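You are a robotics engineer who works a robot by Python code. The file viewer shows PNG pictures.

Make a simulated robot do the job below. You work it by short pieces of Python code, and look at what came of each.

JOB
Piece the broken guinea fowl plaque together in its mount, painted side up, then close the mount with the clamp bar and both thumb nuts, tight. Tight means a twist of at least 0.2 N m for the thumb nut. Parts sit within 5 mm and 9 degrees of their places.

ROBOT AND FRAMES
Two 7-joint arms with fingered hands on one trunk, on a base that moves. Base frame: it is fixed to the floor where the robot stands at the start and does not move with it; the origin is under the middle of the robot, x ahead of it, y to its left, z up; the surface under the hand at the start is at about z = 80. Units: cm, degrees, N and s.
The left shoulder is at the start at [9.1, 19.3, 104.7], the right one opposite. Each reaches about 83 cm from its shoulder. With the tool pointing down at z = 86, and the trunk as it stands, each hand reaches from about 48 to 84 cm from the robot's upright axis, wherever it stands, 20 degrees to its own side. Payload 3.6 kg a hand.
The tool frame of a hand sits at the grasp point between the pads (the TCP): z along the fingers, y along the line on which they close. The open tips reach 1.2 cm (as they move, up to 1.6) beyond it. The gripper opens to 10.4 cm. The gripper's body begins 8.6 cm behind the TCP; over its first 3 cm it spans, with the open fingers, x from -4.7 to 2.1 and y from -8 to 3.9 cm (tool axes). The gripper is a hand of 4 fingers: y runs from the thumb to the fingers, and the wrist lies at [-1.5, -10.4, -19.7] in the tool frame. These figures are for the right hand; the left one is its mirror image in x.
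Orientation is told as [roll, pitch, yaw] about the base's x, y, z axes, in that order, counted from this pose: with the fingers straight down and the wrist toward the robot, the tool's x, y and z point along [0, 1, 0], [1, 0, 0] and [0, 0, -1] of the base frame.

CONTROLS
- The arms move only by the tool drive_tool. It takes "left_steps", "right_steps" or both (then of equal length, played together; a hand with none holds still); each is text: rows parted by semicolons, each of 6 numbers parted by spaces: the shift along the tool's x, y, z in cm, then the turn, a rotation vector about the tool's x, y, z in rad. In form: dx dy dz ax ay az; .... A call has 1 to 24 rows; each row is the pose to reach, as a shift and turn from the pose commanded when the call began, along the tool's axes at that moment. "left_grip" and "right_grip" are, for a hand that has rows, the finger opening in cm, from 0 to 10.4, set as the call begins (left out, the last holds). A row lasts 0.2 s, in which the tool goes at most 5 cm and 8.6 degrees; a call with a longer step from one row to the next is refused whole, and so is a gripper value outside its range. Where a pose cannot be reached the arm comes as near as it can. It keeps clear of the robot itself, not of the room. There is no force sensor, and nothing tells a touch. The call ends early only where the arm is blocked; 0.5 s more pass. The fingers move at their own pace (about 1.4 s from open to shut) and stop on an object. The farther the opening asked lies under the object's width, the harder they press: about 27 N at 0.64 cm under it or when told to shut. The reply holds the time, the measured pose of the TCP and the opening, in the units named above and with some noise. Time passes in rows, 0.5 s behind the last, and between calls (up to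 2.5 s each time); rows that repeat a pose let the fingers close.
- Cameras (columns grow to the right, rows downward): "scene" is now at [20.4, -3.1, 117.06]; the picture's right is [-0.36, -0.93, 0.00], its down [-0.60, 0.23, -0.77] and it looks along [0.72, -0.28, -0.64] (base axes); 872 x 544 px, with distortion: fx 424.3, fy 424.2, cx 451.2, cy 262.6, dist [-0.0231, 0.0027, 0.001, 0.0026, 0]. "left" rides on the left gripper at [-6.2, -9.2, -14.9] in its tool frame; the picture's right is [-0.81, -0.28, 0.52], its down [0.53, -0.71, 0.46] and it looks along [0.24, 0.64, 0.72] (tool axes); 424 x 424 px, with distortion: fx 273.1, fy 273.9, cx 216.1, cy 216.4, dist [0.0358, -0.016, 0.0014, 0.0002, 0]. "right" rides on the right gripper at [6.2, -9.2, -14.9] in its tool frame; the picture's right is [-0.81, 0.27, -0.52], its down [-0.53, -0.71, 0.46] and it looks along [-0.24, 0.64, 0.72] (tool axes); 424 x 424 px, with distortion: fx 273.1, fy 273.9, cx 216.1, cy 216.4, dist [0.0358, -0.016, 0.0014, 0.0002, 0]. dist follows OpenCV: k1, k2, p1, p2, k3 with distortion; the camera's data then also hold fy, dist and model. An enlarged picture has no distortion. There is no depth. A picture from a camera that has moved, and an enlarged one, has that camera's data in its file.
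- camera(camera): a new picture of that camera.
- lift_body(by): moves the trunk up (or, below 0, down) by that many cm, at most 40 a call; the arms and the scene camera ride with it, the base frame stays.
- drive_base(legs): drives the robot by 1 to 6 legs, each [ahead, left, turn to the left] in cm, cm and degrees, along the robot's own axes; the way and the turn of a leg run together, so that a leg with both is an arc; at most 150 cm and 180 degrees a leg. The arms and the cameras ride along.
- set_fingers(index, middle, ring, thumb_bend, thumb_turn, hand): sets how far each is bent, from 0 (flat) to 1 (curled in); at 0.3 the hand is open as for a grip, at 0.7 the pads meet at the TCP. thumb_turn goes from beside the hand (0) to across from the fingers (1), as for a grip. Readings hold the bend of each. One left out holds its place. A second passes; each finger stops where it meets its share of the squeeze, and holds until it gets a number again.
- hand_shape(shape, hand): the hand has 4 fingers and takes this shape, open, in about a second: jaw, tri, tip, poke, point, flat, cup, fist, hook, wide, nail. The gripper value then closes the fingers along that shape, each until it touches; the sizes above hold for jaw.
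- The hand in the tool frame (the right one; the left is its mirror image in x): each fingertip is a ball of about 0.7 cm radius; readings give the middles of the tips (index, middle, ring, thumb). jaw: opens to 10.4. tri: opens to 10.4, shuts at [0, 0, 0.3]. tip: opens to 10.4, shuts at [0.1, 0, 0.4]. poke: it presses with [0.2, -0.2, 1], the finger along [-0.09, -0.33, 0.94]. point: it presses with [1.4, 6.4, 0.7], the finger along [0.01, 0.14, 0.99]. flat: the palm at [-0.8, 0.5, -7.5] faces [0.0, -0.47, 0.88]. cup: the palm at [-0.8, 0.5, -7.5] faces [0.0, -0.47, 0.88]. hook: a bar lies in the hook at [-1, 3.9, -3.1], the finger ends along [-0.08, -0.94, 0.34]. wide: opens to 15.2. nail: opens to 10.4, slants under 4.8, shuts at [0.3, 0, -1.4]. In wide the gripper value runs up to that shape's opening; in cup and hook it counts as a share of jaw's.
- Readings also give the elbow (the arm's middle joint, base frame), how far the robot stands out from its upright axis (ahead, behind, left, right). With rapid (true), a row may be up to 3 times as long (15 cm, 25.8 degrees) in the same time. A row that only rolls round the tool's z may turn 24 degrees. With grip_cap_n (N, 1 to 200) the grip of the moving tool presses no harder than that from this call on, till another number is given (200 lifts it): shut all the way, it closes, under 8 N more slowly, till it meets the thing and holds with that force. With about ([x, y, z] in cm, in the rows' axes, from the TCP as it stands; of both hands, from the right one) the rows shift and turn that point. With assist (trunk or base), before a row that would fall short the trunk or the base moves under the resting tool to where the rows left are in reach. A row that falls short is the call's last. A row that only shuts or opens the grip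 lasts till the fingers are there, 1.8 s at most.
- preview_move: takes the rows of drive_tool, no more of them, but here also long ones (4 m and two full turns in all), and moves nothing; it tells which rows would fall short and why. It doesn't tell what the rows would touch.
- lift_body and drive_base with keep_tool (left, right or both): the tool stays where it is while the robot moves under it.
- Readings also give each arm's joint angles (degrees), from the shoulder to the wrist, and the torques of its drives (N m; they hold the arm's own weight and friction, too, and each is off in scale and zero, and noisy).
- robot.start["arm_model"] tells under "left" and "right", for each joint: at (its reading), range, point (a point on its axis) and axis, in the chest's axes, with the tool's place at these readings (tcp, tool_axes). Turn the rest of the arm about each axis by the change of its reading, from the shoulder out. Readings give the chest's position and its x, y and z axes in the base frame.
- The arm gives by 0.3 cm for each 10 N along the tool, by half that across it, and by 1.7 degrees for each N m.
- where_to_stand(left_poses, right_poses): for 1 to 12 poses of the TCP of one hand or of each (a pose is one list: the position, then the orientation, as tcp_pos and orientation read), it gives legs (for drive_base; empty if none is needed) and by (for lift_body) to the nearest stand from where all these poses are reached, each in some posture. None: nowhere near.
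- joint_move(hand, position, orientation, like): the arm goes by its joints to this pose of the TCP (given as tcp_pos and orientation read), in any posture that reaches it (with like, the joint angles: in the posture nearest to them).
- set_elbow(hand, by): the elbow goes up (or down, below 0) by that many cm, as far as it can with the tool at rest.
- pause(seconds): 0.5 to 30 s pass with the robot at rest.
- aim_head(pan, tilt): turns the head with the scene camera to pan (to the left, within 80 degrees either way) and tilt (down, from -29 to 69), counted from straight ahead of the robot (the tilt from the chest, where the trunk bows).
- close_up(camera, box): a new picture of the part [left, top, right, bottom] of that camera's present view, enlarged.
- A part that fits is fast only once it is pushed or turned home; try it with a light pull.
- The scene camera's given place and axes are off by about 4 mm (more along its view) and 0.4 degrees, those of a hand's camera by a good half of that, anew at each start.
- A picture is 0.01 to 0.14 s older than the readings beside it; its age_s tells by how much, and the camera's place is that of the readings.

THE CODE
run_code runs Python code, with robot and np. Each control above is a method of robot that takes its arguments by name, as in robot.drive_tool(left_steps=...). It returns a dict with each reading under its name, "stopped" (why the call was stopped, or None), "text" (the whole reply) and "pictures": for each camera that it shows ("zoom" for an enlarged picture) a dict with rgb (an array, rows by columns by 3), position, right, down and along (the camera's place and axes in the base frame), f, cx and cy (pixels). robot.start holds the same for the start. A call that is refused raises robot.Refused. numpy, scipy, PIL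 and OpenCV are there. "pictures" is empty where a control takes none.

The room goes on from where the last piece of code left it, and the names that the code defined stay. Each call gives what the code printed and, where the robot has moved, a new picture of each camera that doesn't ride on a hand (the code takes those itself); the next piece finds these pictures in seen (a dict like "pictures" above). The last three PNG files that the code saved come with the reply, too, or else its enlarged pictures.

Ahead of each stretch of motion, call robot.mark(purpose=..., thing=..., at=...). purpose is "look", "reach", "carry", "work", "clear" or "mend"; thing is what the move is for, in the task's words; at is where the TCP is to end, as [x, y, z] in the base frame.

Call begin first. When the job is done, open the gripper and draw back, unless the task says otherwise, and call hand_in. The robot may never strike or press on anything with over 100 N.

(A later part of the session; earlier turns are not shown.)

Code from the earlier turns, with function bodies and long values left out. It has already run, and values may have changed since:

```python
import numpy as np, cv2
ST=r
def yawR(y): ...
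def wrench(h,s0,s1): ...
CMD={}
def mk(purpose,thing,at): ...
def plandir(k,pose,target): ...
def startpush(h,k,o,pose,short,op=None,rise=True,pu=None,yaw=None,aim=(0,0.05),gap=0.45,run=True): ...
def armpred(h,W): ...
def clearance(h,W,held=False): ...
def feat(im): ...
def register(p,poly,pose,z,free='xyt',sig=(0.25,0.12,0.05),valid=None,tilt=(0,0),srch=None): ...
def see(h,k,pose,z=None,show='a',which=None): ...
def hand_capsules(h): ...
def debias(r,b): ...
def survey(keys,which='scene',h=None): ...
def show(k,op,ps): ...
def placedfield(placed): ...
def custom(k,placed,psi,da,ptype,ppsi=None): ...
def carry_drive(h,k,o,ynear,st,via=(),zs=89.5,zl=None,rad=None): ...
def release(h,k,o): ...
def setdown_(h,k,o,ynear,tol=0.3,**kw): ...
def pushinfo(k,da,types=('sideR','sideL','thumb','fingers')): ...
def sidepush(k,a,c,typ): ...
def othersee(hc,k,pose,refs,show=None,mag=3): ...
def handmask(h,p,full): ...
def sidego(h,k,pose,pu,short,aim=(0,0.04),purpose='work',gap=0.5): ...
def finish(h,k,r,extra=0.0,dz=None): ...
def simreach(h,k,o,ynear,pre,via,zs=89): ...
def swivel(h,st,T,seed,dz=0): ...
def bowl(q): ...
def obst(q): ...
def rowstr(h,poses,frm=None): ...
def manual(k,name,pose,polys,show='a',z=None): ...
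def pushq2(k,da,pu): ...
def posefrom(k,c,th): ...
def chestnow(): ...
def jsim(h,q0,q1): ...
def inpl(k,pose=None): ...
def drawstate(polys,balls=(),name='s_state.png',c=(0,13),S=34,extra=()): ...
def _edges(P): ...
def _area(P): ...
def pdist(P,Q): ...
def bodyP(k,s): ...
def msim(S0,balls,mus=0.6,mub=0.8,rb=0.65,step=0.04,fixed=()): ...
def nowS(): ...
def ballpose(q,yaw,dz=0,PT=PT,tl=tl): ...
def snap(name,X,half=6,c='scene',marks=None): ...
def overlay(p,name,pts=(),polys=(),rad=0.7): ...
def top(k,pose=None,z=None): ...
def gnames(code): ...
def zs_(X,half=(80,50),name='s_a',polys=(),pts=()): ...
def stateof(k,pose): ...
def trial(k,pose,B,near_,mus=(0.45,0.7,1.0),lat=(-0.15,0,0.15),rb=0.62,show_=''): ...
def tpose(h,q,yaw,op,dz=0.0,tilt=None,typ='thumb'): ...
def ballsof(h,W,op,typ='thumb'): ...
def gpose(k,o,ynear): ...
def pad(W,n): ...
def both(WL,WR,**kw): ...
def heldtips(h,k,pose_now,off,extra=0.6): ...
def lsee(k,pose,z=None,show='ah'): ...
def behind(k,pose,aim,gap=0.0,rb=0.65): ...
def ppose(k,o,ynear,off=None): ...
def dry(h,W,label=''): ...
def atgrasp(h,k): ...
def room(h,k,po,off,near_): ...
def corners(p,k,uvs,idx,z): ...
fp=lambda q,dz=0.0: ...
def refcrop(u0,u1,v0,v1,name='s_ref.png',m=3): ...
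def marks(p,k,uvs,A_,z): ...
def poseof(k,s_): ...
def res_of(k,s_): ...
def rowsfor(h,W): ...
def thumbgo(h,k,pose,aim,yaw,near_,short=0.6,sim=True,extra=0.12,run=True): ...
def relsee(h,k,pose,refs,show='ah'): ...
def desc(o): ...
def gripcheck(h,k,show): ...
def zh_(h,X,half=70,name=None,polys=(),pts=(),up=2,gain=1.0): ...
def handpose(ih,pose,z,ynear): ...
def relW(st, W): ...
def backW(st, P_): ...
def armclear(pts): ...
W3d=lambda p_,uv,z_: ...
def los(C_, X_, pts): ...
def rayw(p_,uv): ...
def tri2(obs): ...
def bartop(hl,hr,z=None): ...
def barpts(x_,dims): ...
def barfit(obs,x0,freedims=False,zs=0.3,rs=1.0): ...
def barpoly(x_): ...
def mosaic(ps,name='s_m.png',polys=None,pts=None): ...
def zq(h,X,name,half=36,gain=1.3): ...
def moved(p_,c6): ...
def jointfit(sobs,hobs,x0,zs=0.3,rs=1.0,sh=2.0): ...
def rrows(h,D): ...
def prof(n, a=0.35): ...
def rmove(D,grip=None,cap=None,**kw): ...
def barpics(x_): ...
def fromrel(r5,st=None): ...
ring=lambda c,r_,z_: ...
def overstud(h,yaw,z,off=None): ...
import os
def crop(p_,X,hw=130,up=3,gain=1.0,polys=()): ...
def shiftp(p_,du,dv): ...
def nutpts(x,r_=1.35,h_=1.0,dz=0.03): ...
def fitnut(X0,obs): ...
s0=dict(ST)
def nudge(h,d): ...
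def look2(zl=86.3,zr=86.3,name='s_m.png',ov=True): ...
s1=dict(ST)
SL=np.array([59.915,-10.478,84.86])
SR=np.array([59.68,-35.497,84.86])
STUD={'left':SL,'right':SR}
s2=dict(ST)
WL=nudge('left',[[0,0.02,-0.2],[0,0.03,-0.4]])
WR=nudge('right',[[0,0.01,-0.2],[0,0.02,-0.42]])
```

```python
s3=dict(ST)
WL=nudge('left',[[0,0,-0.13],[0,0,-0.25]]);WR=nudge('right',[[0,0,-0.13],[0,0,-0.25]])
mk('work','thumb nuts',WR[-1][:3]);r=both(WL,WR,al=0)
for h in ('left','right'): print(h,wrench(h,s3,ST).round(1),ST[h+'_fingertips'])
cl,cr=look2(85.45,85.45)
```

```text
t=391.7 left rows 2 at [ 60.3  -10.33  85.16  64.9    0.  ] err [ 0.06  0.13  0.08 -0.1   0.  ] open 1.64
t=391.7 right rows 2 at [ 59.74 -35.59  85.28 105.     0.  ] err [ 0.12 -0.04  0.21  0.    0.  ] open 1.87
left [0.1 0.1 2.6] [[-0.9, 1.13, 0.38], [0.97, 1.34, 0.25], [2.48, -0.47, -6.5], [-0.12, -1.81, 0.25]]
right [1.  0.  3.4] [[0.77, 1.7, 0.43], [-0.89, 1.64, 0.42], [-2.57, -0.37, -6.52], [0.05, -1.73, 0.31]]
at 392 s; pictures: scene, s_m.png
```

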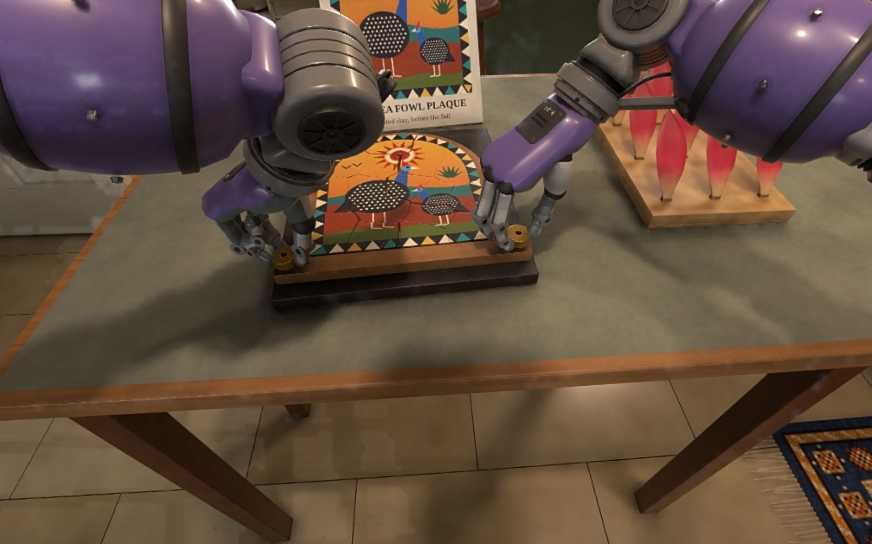

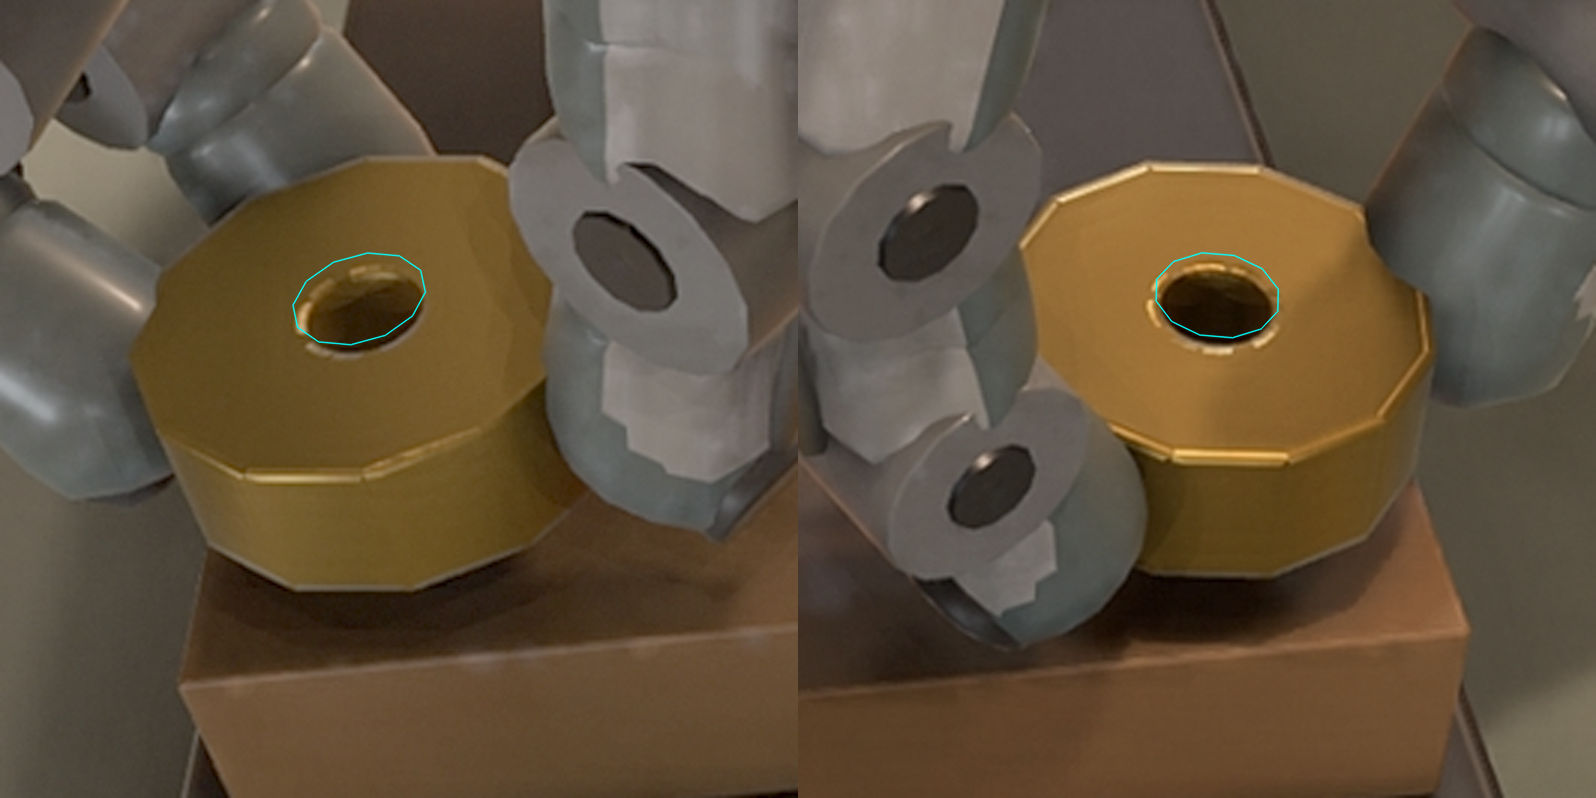

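```python
NOFF={'left':np.array([0.27,-0.17]),'right':np.array([0.0,0.05])}
def turnW(h,dy,n,dz=0.0,c0=None,off=None,ease=True):
    c0=CMD[h] if c0 is None else c0;off=NOFF[h] if off is None else off
    cen=c0[:3]+yawR(c0[3])@np.r_[off,0]
    v_=np.ones(n)
    if ease: v_[0]=0.5;v_[-1]=0.5
    f_=np.cumsum(v_)/v_.sum()
    return np.array([np.r_[cen-yawR(c0[3]+dy*f)@np.r_[off,0]+[0,0,dz*f],c0[3]+dy*f,0] for f in f_])
def hands(name='s_h.png',z_=85.3):
    ps=[]
    for h,g_ in (('left',1.8),('right',1.6)):
        ps.append(zh_(h,np.r_[STUD[h][:2],z_-0.4],half=45,gain=g_));os.remove(h[0]+'_z.png')
    mosaic(ps,name);return ps
H0=hands('s_h0.png')
WL=turnW('left',-160,20,-0.04);WR=turnW('right',-150,20,-0.04)
dry('left',WL,'L');dry('right',WR,'R')
s4=dict(ST)
mk('work','thumb nuts',WR[-1][:3]);r=both(WL,WR,al=0)
for h in ('left','right'): print(h,ST[h+'_fingertips'],ST[h+'_joint angles'],ST[h+'_joint torques'])
cl,cr=look2(85.35,85.35);H1=hands('s_h1.png')
```

```text
L rows 20 max err 0.0 at 0 max joint step 15.0 end [121.0, 47.0, -87.0, 90.0, 117.0, -68.0, -57.0] {}
R rows 20 max err 0.0 at 18 max joint step 13.0 end [122.0, 34.0, -89.0, 114.0, 55.0, -110.0, 118.0] {}
t=396.2 left rows 20 at [ 59.38 -10.53  85.07 -94.7   -0.1 ] err [-0.26  0.12  0.03  0.3  -0.1 ] open 1.63
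t=396.2 right rows 20 at [ 59.59 -35.5   85.14 -45.1   -0.  ] err [ 0.02 -0.04  0.11 -0.1  -0.  ] open 1.93
left [[-0.92, 1.12, 0.39], [0.87, 1.45, 0.31], [2.48, -0.47, -6.5], [-0.02, -1.93, 0.32]] [131.5, 46.6, -102.0, 91.1, 126.7, -61.5, -61.1] [14.25, 0.04, 6.51, -0.51, 0.08, 0.89, -0.21]
right [[0.8, 1.6, 0.35], [-0.88, 1.41, 0.27], [-2.57, -0.37, -6.52], [-0.14, -1.76, 0.25]] [121.8, 34.4, -88.5, 114.0, 55.6, -110.4, 118.3] [15.05, 0.89, 6.13, -0.36, -0.66, -0.32, 0.0]
at 396 s; pictures: scene, s_h0.png, s_m.png, s_h1.png
```

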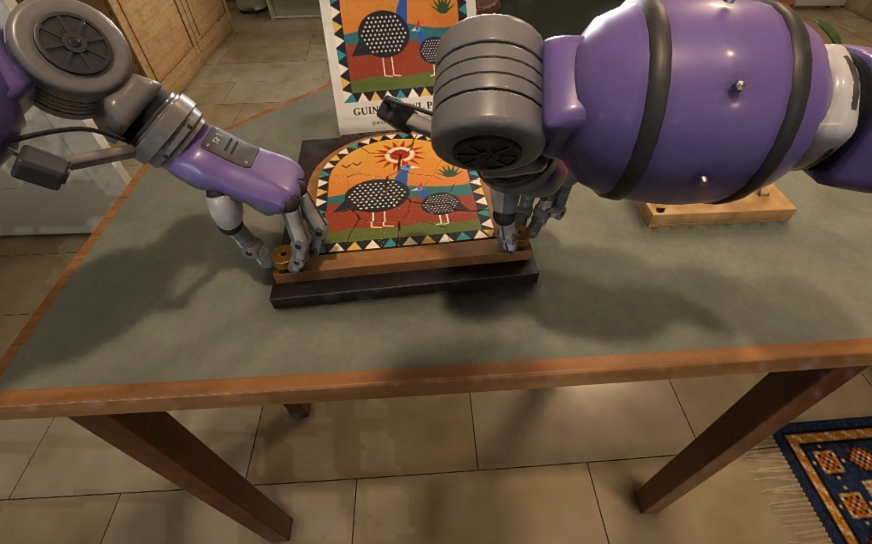

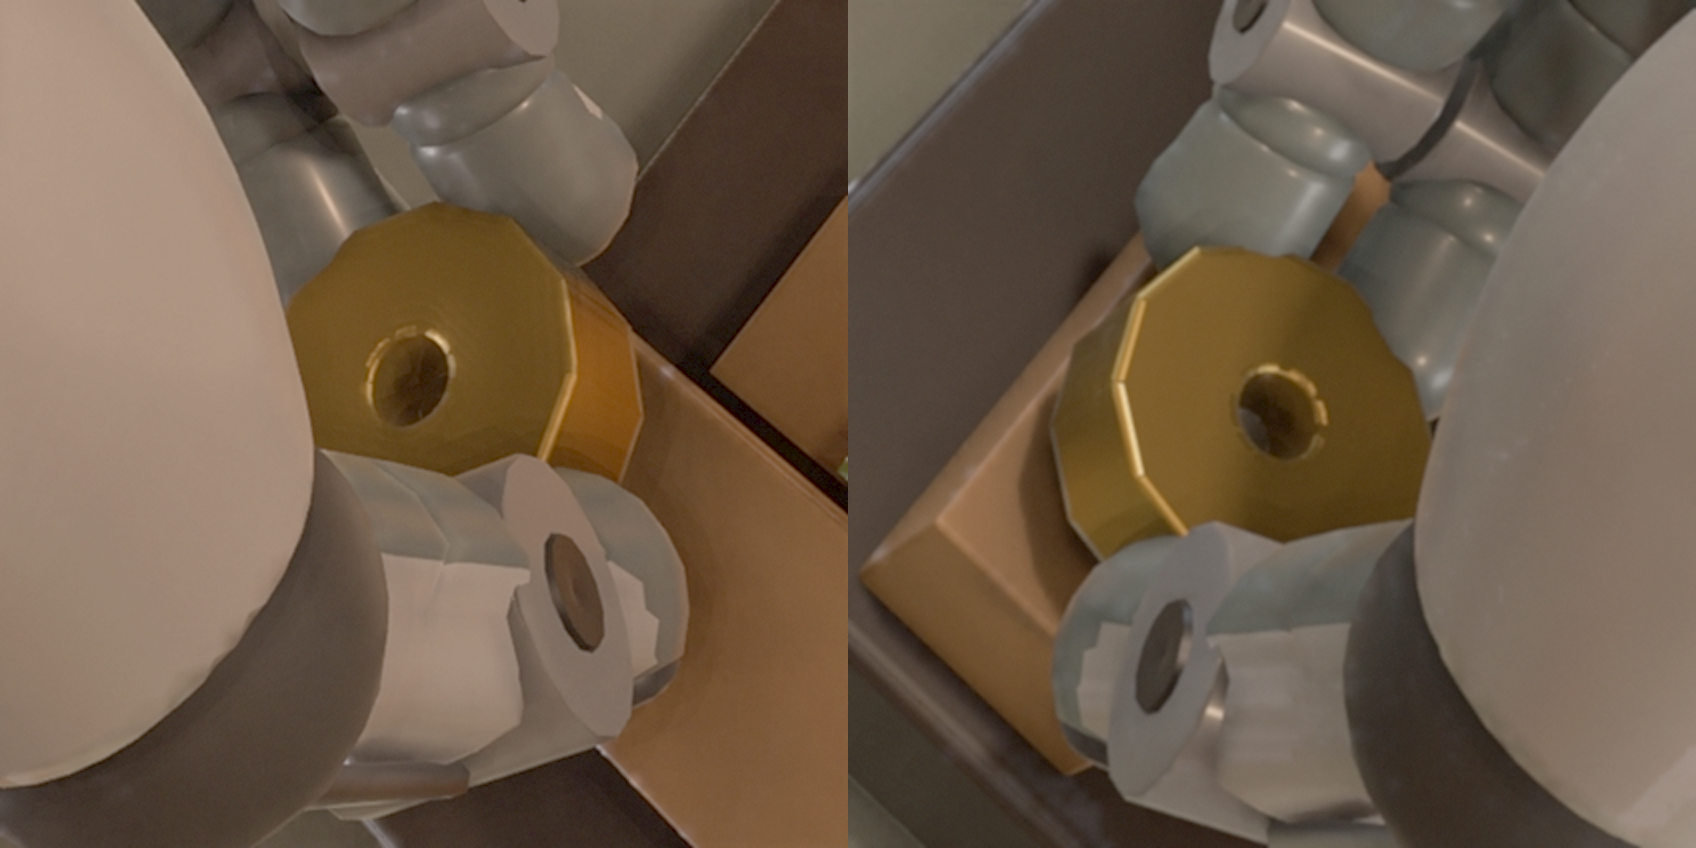

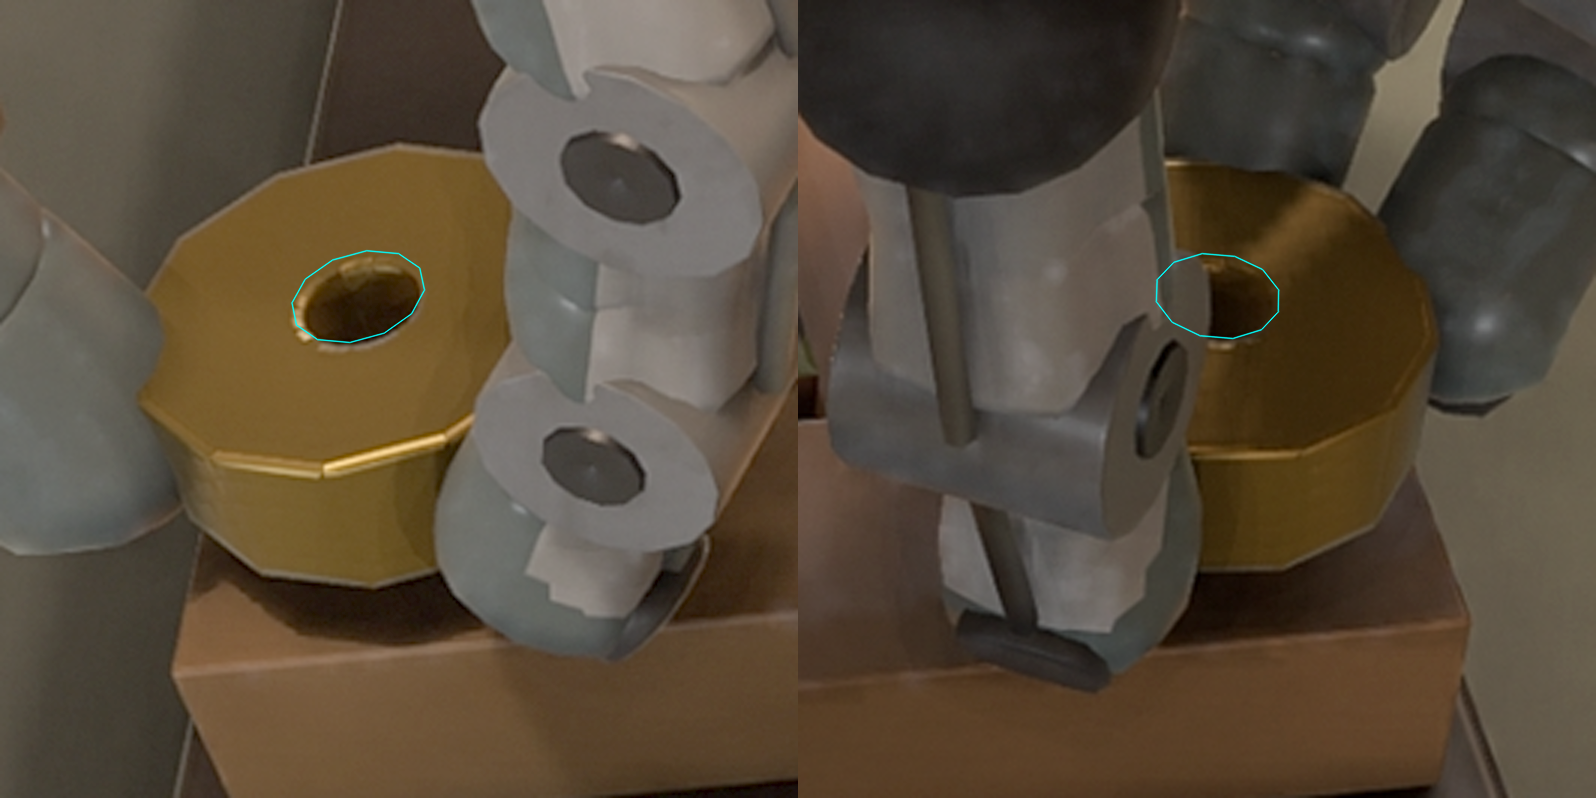

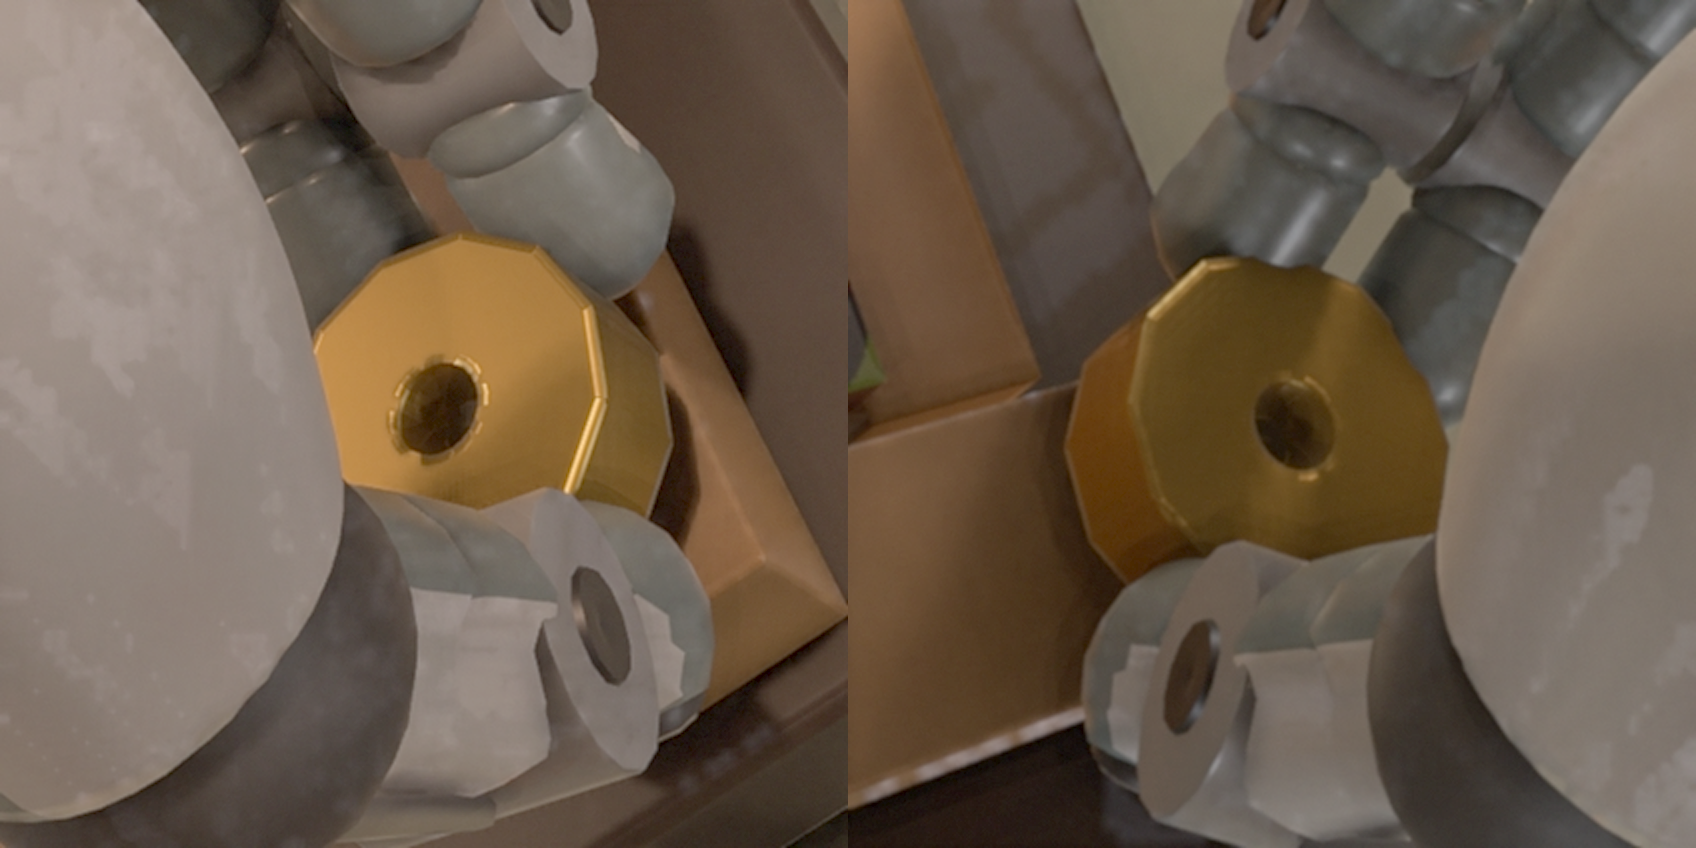

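```python
CEN={'left':np.array([59.955,-10.54]),'right':np.array([59.57,-35.50])}
def prof(total,n,first=None):
    v_=np.minimum(np.minimum(np.arange(1,n+1),np.arange(n,0,-1))/2.4,1.0);v_=v_/v_.sum()*total;return np.cumsum(v_)
def backrows(h,yaw,z_,n=9):
    c0=CMD[h].copy();tot=yaw-c0[3];a1=min(5,tot)
    return np.array([c0,np.r_[CEN[h],z_,c0[3]+a1,0]]+[np.r_[CEN[h],z_,c0[3]+a1+a,0] for a in prof(tot-a1,n)])
def strokerows(h,yaw,n=13,hold=1):
    c0=CMD[h].copy();return np.array([c0]*hold+[np.r_[c0[:3],c0[3]+a,0] for a in prof(yaw-c0[3],n)])
WL=backrows('left',45,85.15);WR=backrows('right',120,85.15)
print(np.diff(WL[:,3]).round(1),np.diff(WR[:,3]).round(1));dry('left',WL,'L');dry('right',WR,'R')
mk('reach','thumb nuts',WR[-1][:3]);r=both(WL,WR,al=0,grip={'left':3.8,'right':3.8})
for h in ('left','right'): print(h,ST[h+'_fingertips'],ST[h+'_joint angles'],ST[h+'_joint torques'])
cl,cr=look2(85.31,85.31);H2=hands('s_h1.png')
```

```text
[ 5.   7.5 15.  18.  18.  18.  18.  18.  15.   7.5] [ 5.   8.9 17.8 21.3 21.3 21.3 21.3 21.3 17.8  8.9]
L rows 11 max err 0.0 at 5 max joint step 33.0 end [133.0, 31.0, -102.0, 112.0, 64.0, -102.0, 124.0] {}
R rows 11 max err 0.0 at 6 max joint step 36.0 end [120.0, 39.0, -84.0, 77.0, 123.0, -87.0, -83.0] {}
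t=400.2 left rows 11 at [ 59.96 -10.59  85.05  45.     0.2 ] err [ 0.01 -0.05 -0.1   0.    0.2 ] open 3.86
t=400.2 right rows 11 at [ 59.62 -35.5   85.25 120.1   -0.1 ] err [ 0.05  0.    0.1   0.1  -0.1 ] open 3.9
left [[-0.83, 2.62, 0.4], [0.92, 2.62, 0.39], [2.55, -0.67, -5.6], [-0.08, -2.73, 0.32]] [139.9, 30.3, -109.3, 112.7, 68.0, -96.4, 126.8] [15.28, 0.6, 6.16, -0.67, -0.5, -0.45, -0.09]
right [[0.84, 2.59, 0.35], [-0.89, 2.63, 0.24], [-2.53, -0.76, -5.48], [-0.02, -2.68, 0.3]] [120.0, 39.1, -83.4, 77.5, 122.3, -87.3, -82.5] [17.61, 1.19, 6.83, 0.82, 0.61, 0.0, 0.11]
at 400 s; pictures: scene, s_m.png, s_h1.png
```

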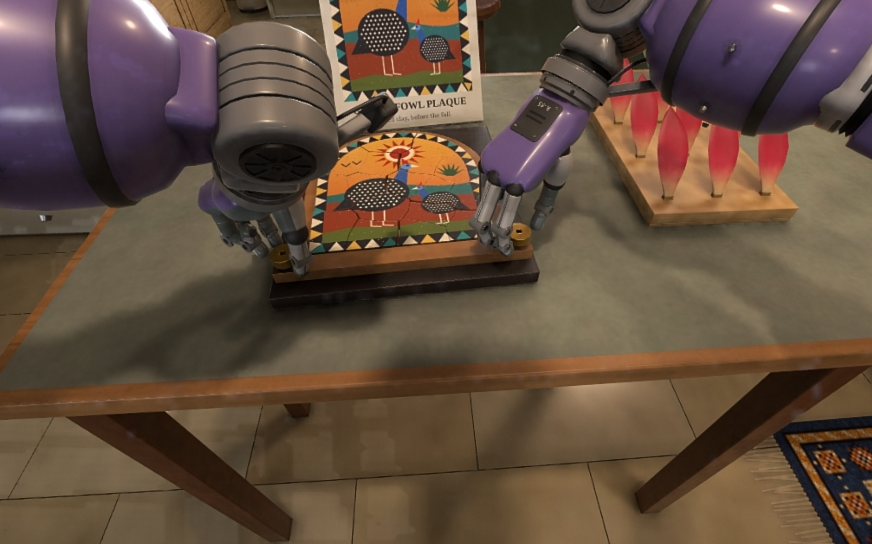

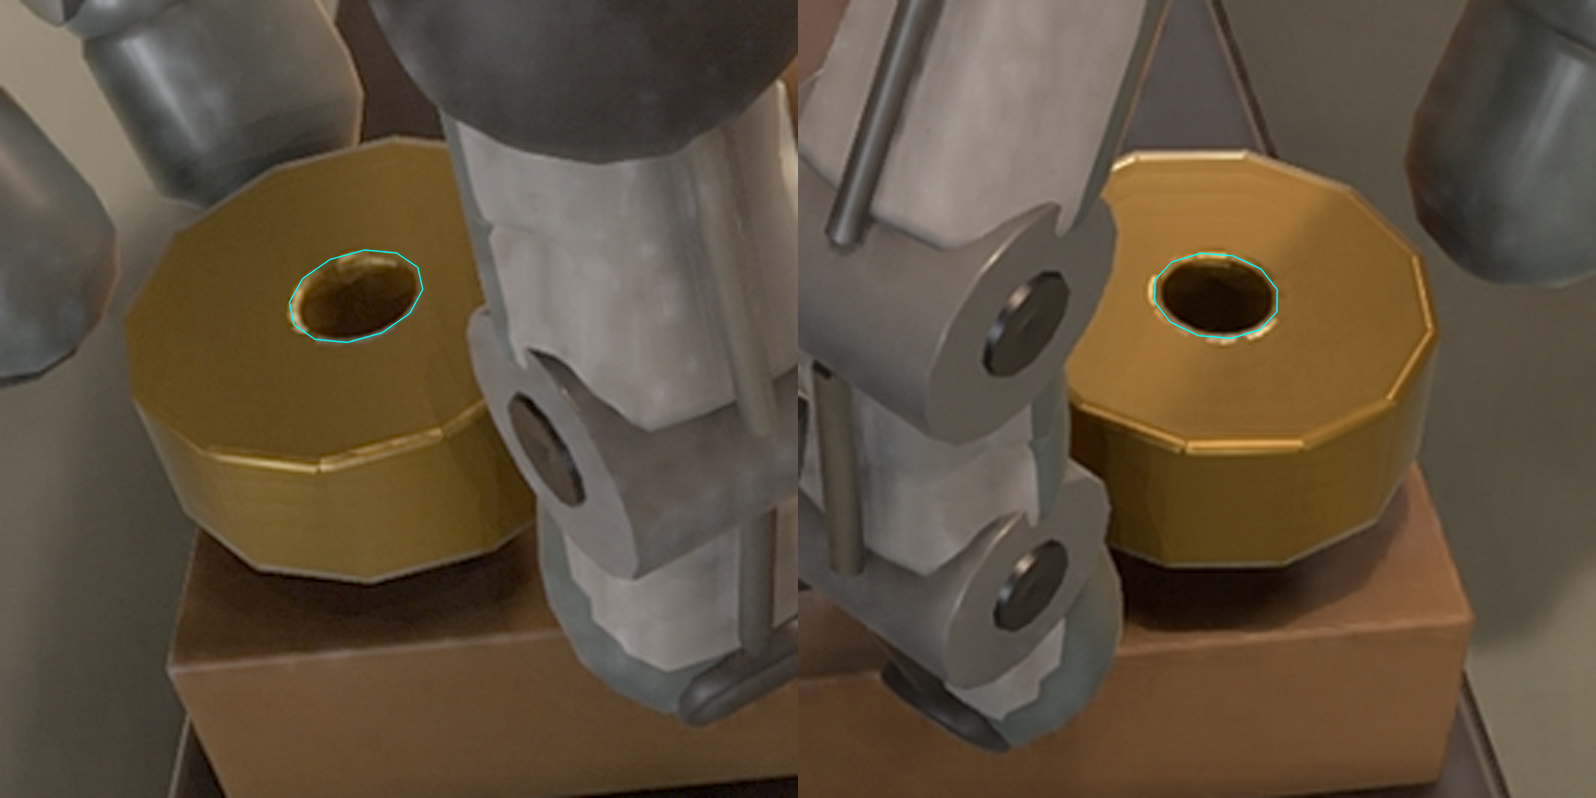

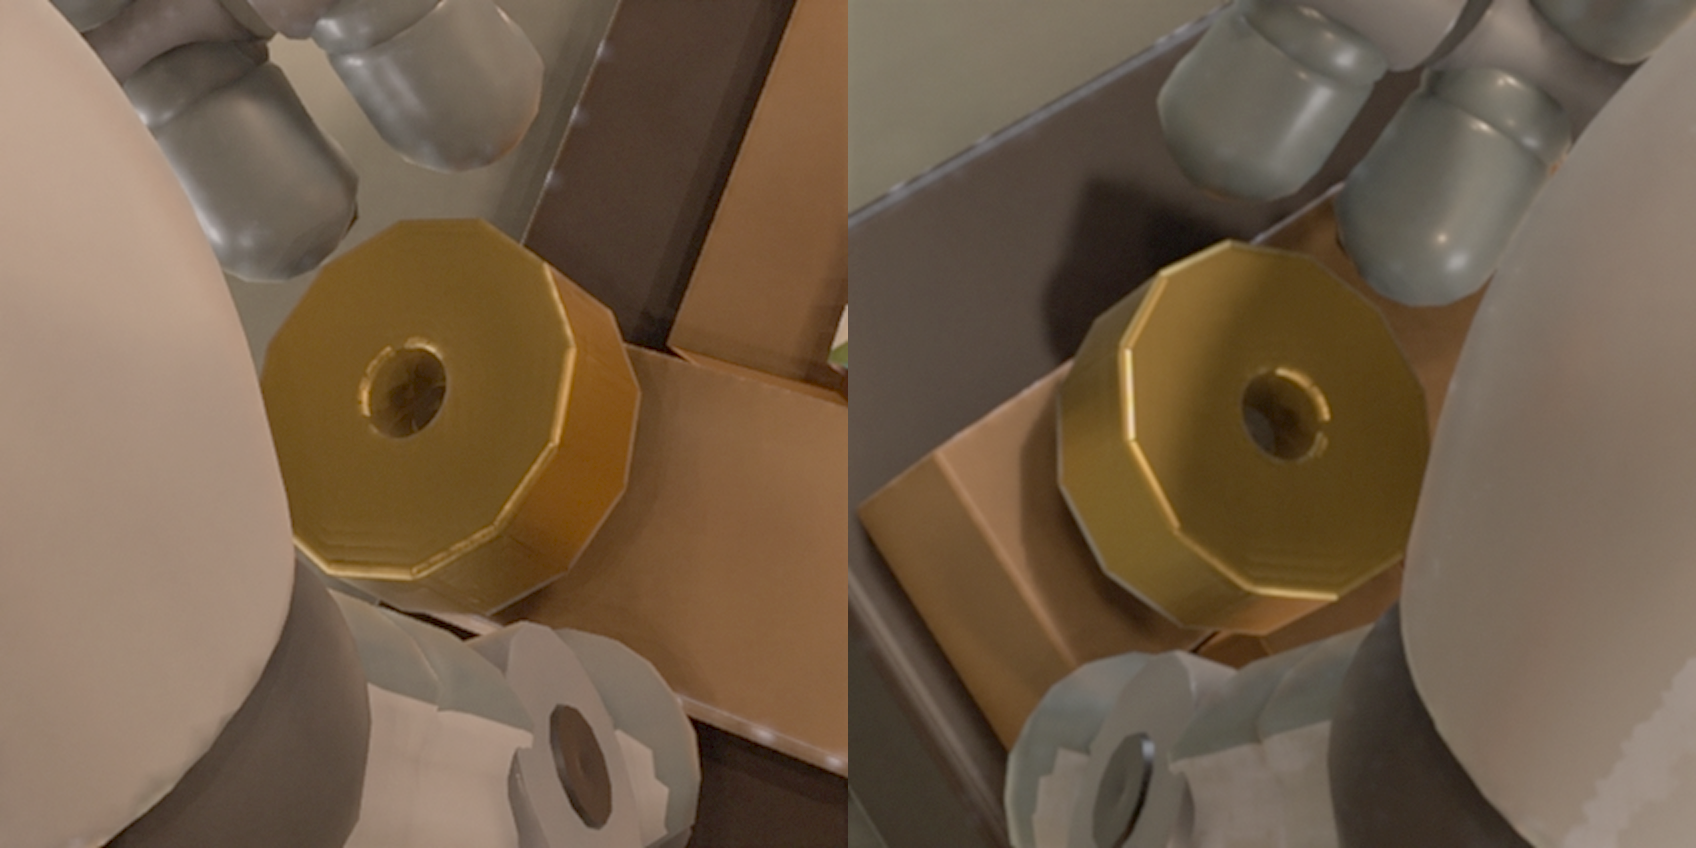

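```python
WL=strokerows('left',-125);WR=strokerows('right',-45)
WL[1:,2]-=np.linspace(0,0.05,len(WL)-1)*0;print(np.diff(WL[:,3]).round(1))
mk('work','thumb nuts',WR[-1][:3]);r=both(WL,WR,al=0,grip={'left':0,'right':0},cap=10)
sA=dict(ST)
for h in ('left','right'): print(h,ST[h+'_fingertips'],ST[h+'_joint angles'],ST[h+'_joint torques'])
cl,cr=look2(85.26,85.26);H3=hands('s_h1.png')
```

```text
[ -6.2 -12.3 -14.8 -14.8 -14.8 -14.8 -14.8 -14.8 -14.8 -14.8 -14.8 -12.3
  -6.2]
t=404.6 left rows 14 at [  59.77  -10.43   85.16 -125.2    -0.4 ] err [-0.18  0.11  0.01 -0.2  -0.4 ] open 1.72
t=404.6 right rows 14 at [ 59.64 -35.53  85.27 -45.    -0.4 ] err [ 0.07 -0.03  0.12 -0.   -0.4 ] open 1.91
left [[-0.91, 1.35, 0.44], [0.92, 1.68, 0.41], [2.52, -0.48, -6.61], [-0.06, -1.85, 0.28]] [126.5, 36.3, -96.1, 74.6, 130.2, -84.4, -90.3] [17.87, 0.57, 6.95, -0.52, 0.22, 0.8, -0.23]
right [[0.95, 1.56, 0.25], [-0.93, 1.58, 0.42], [-2.44, -0.46, -6.52], [0.07, -1.9, 0.34]] [126.9, 34.1, -95.4, 114.1, 58.6, -106.2, 121.4] [16.19, 1.76, 6.24, -0.65, -0.7, -1.5, -0.05]
at 405 s; pictures: scene, s_m.png, s_h1.png
```

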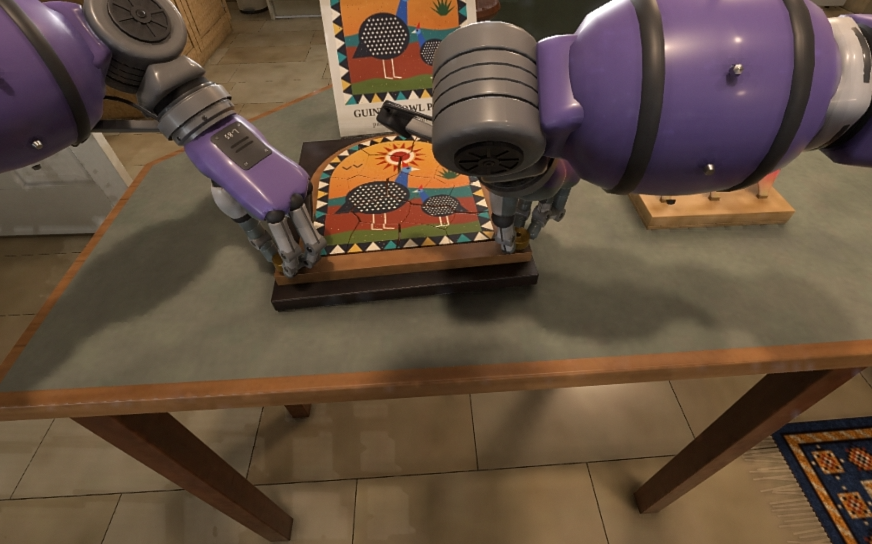

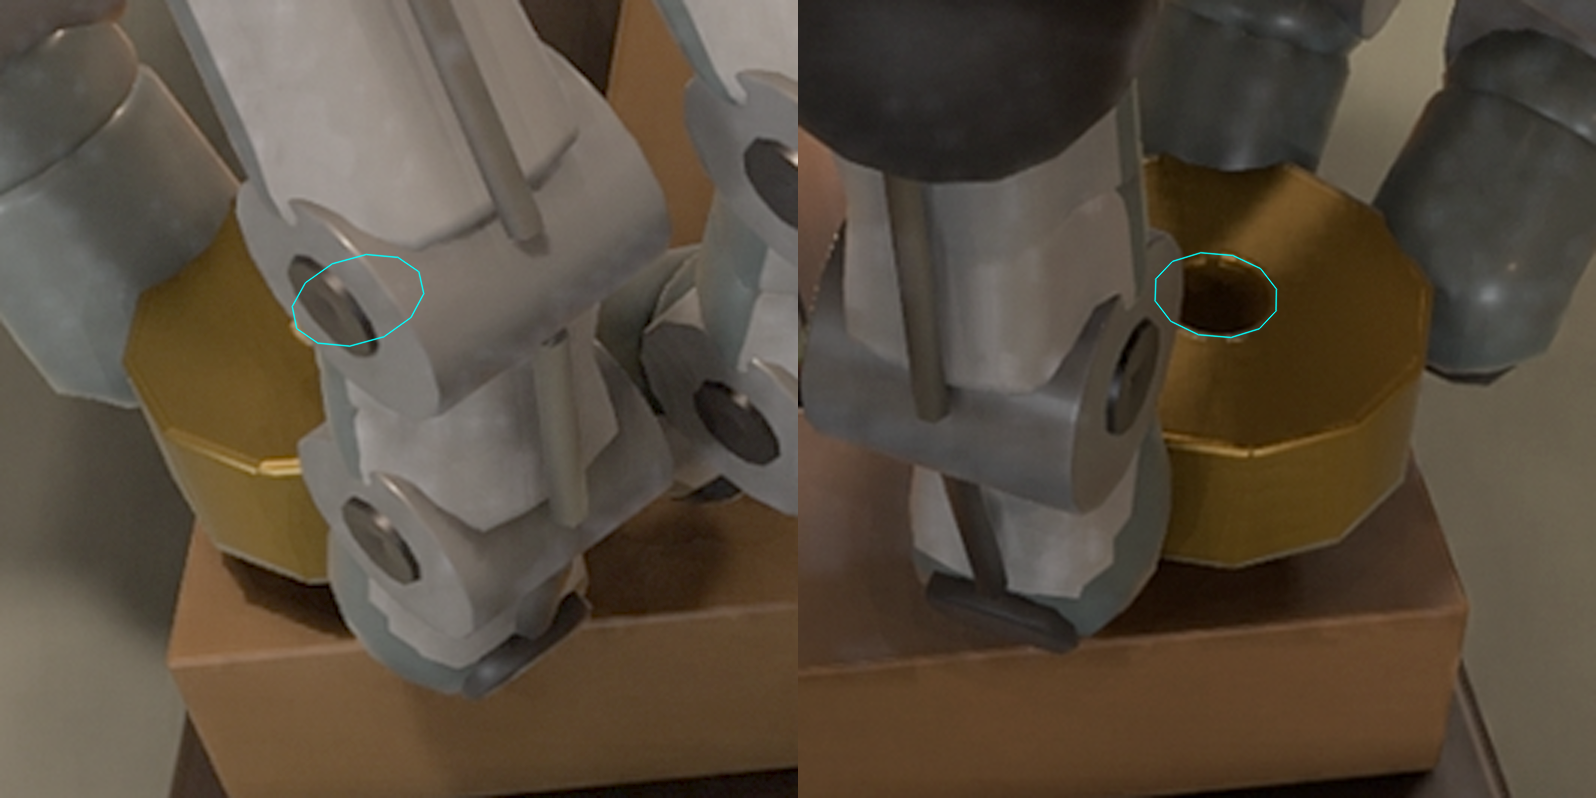

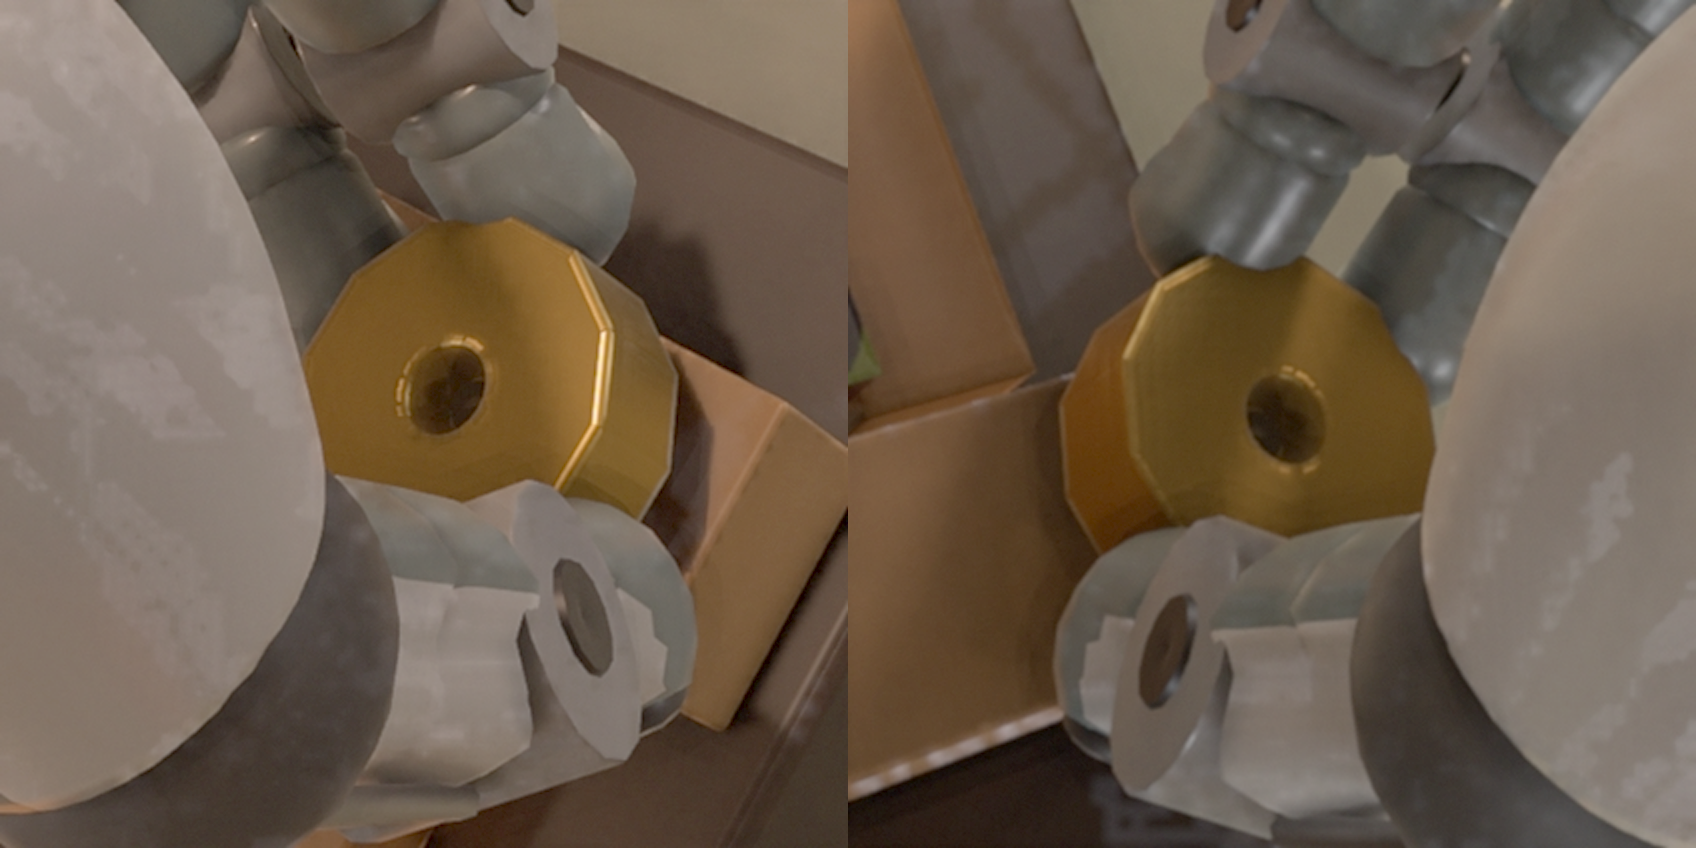

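```python
CEN['left']=np.array([59.99,-10.52])
WL=backrows('left',45,85.08);WR=backrows('right',120,85.04)
mk('reach','thumb nuts',WR[-1][:3]);r=both(WL,WR,al=0,grip={'left':3.8,'right':3.8})
H2=hands('s_h0.png',85.25)
WL=strokerows('left',-125);WR=strokerows('right',-45)
mk('work','thumb nuts',WR[-1][:3]);r=both(WL,WR,al=0,grip={'left':0,'right':0},cap=10)
sB=dict(ST)
for h in ('left','right'): print(h,ST[h+'_fingertips'],ST[h+'_joint angles'],ST[h+'_joint torques'])
cl,cr=look2(85.21,85.21);H3=hands('s_h1.png',85.25)
```

```text
t=408.7 left rows 11 at [ 59.9  -10.45  85.14  45.     0.3 ] err [-0.09  0.07  0.06  0.    0.3 ] open 3.82
t=408.7 right rows 11 at [ 59.71 -35.51  85.11 120.4    0.1 ] err [ 0.14 -0.01  0.07  0.4   0.1 ] open 3.9
t=412.6 left rows 14 at [  59.83  -10.42   85.08 -125.     -0.1 ] err [-0.16  0.1   0.   -0.   -0.1 ] open 1.62
t=412.6 right rows 14 at [ 59.67 -35.52  85.12 -44.9   -0.3 ] err [ 0.1  -0.02  0.08  0.1  -0.3 ] open 1.91
left [[-0.91, 1.49, 0.49], [0.88, 1.56, 0.27], [2.53, -0.4, -6.61], [-0.1, -1.81, 0.27]] [127.6, 36.3, -97.6, 74.7, 131.1, -83.7, -90.7] [17.74, -0.64, 6.77, -1.4, 0.02, 1.14, -0.35]
right [[0.89, 1.6, 0.48], [-0.97, 1.52, 0.27], [-2.53, -0.41, -6.59], [0.01, -1.76, 0.28]] [130.6, 33.8, -99.5, 114.1, 61.0, -103.4, 122.8] [16.34, 0.51, 6.75, -1.11, -1.45, -0.67, 0.2]
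at 413 s; pictures: scene, s_h0.png, s_m.png, s_h1.png
```

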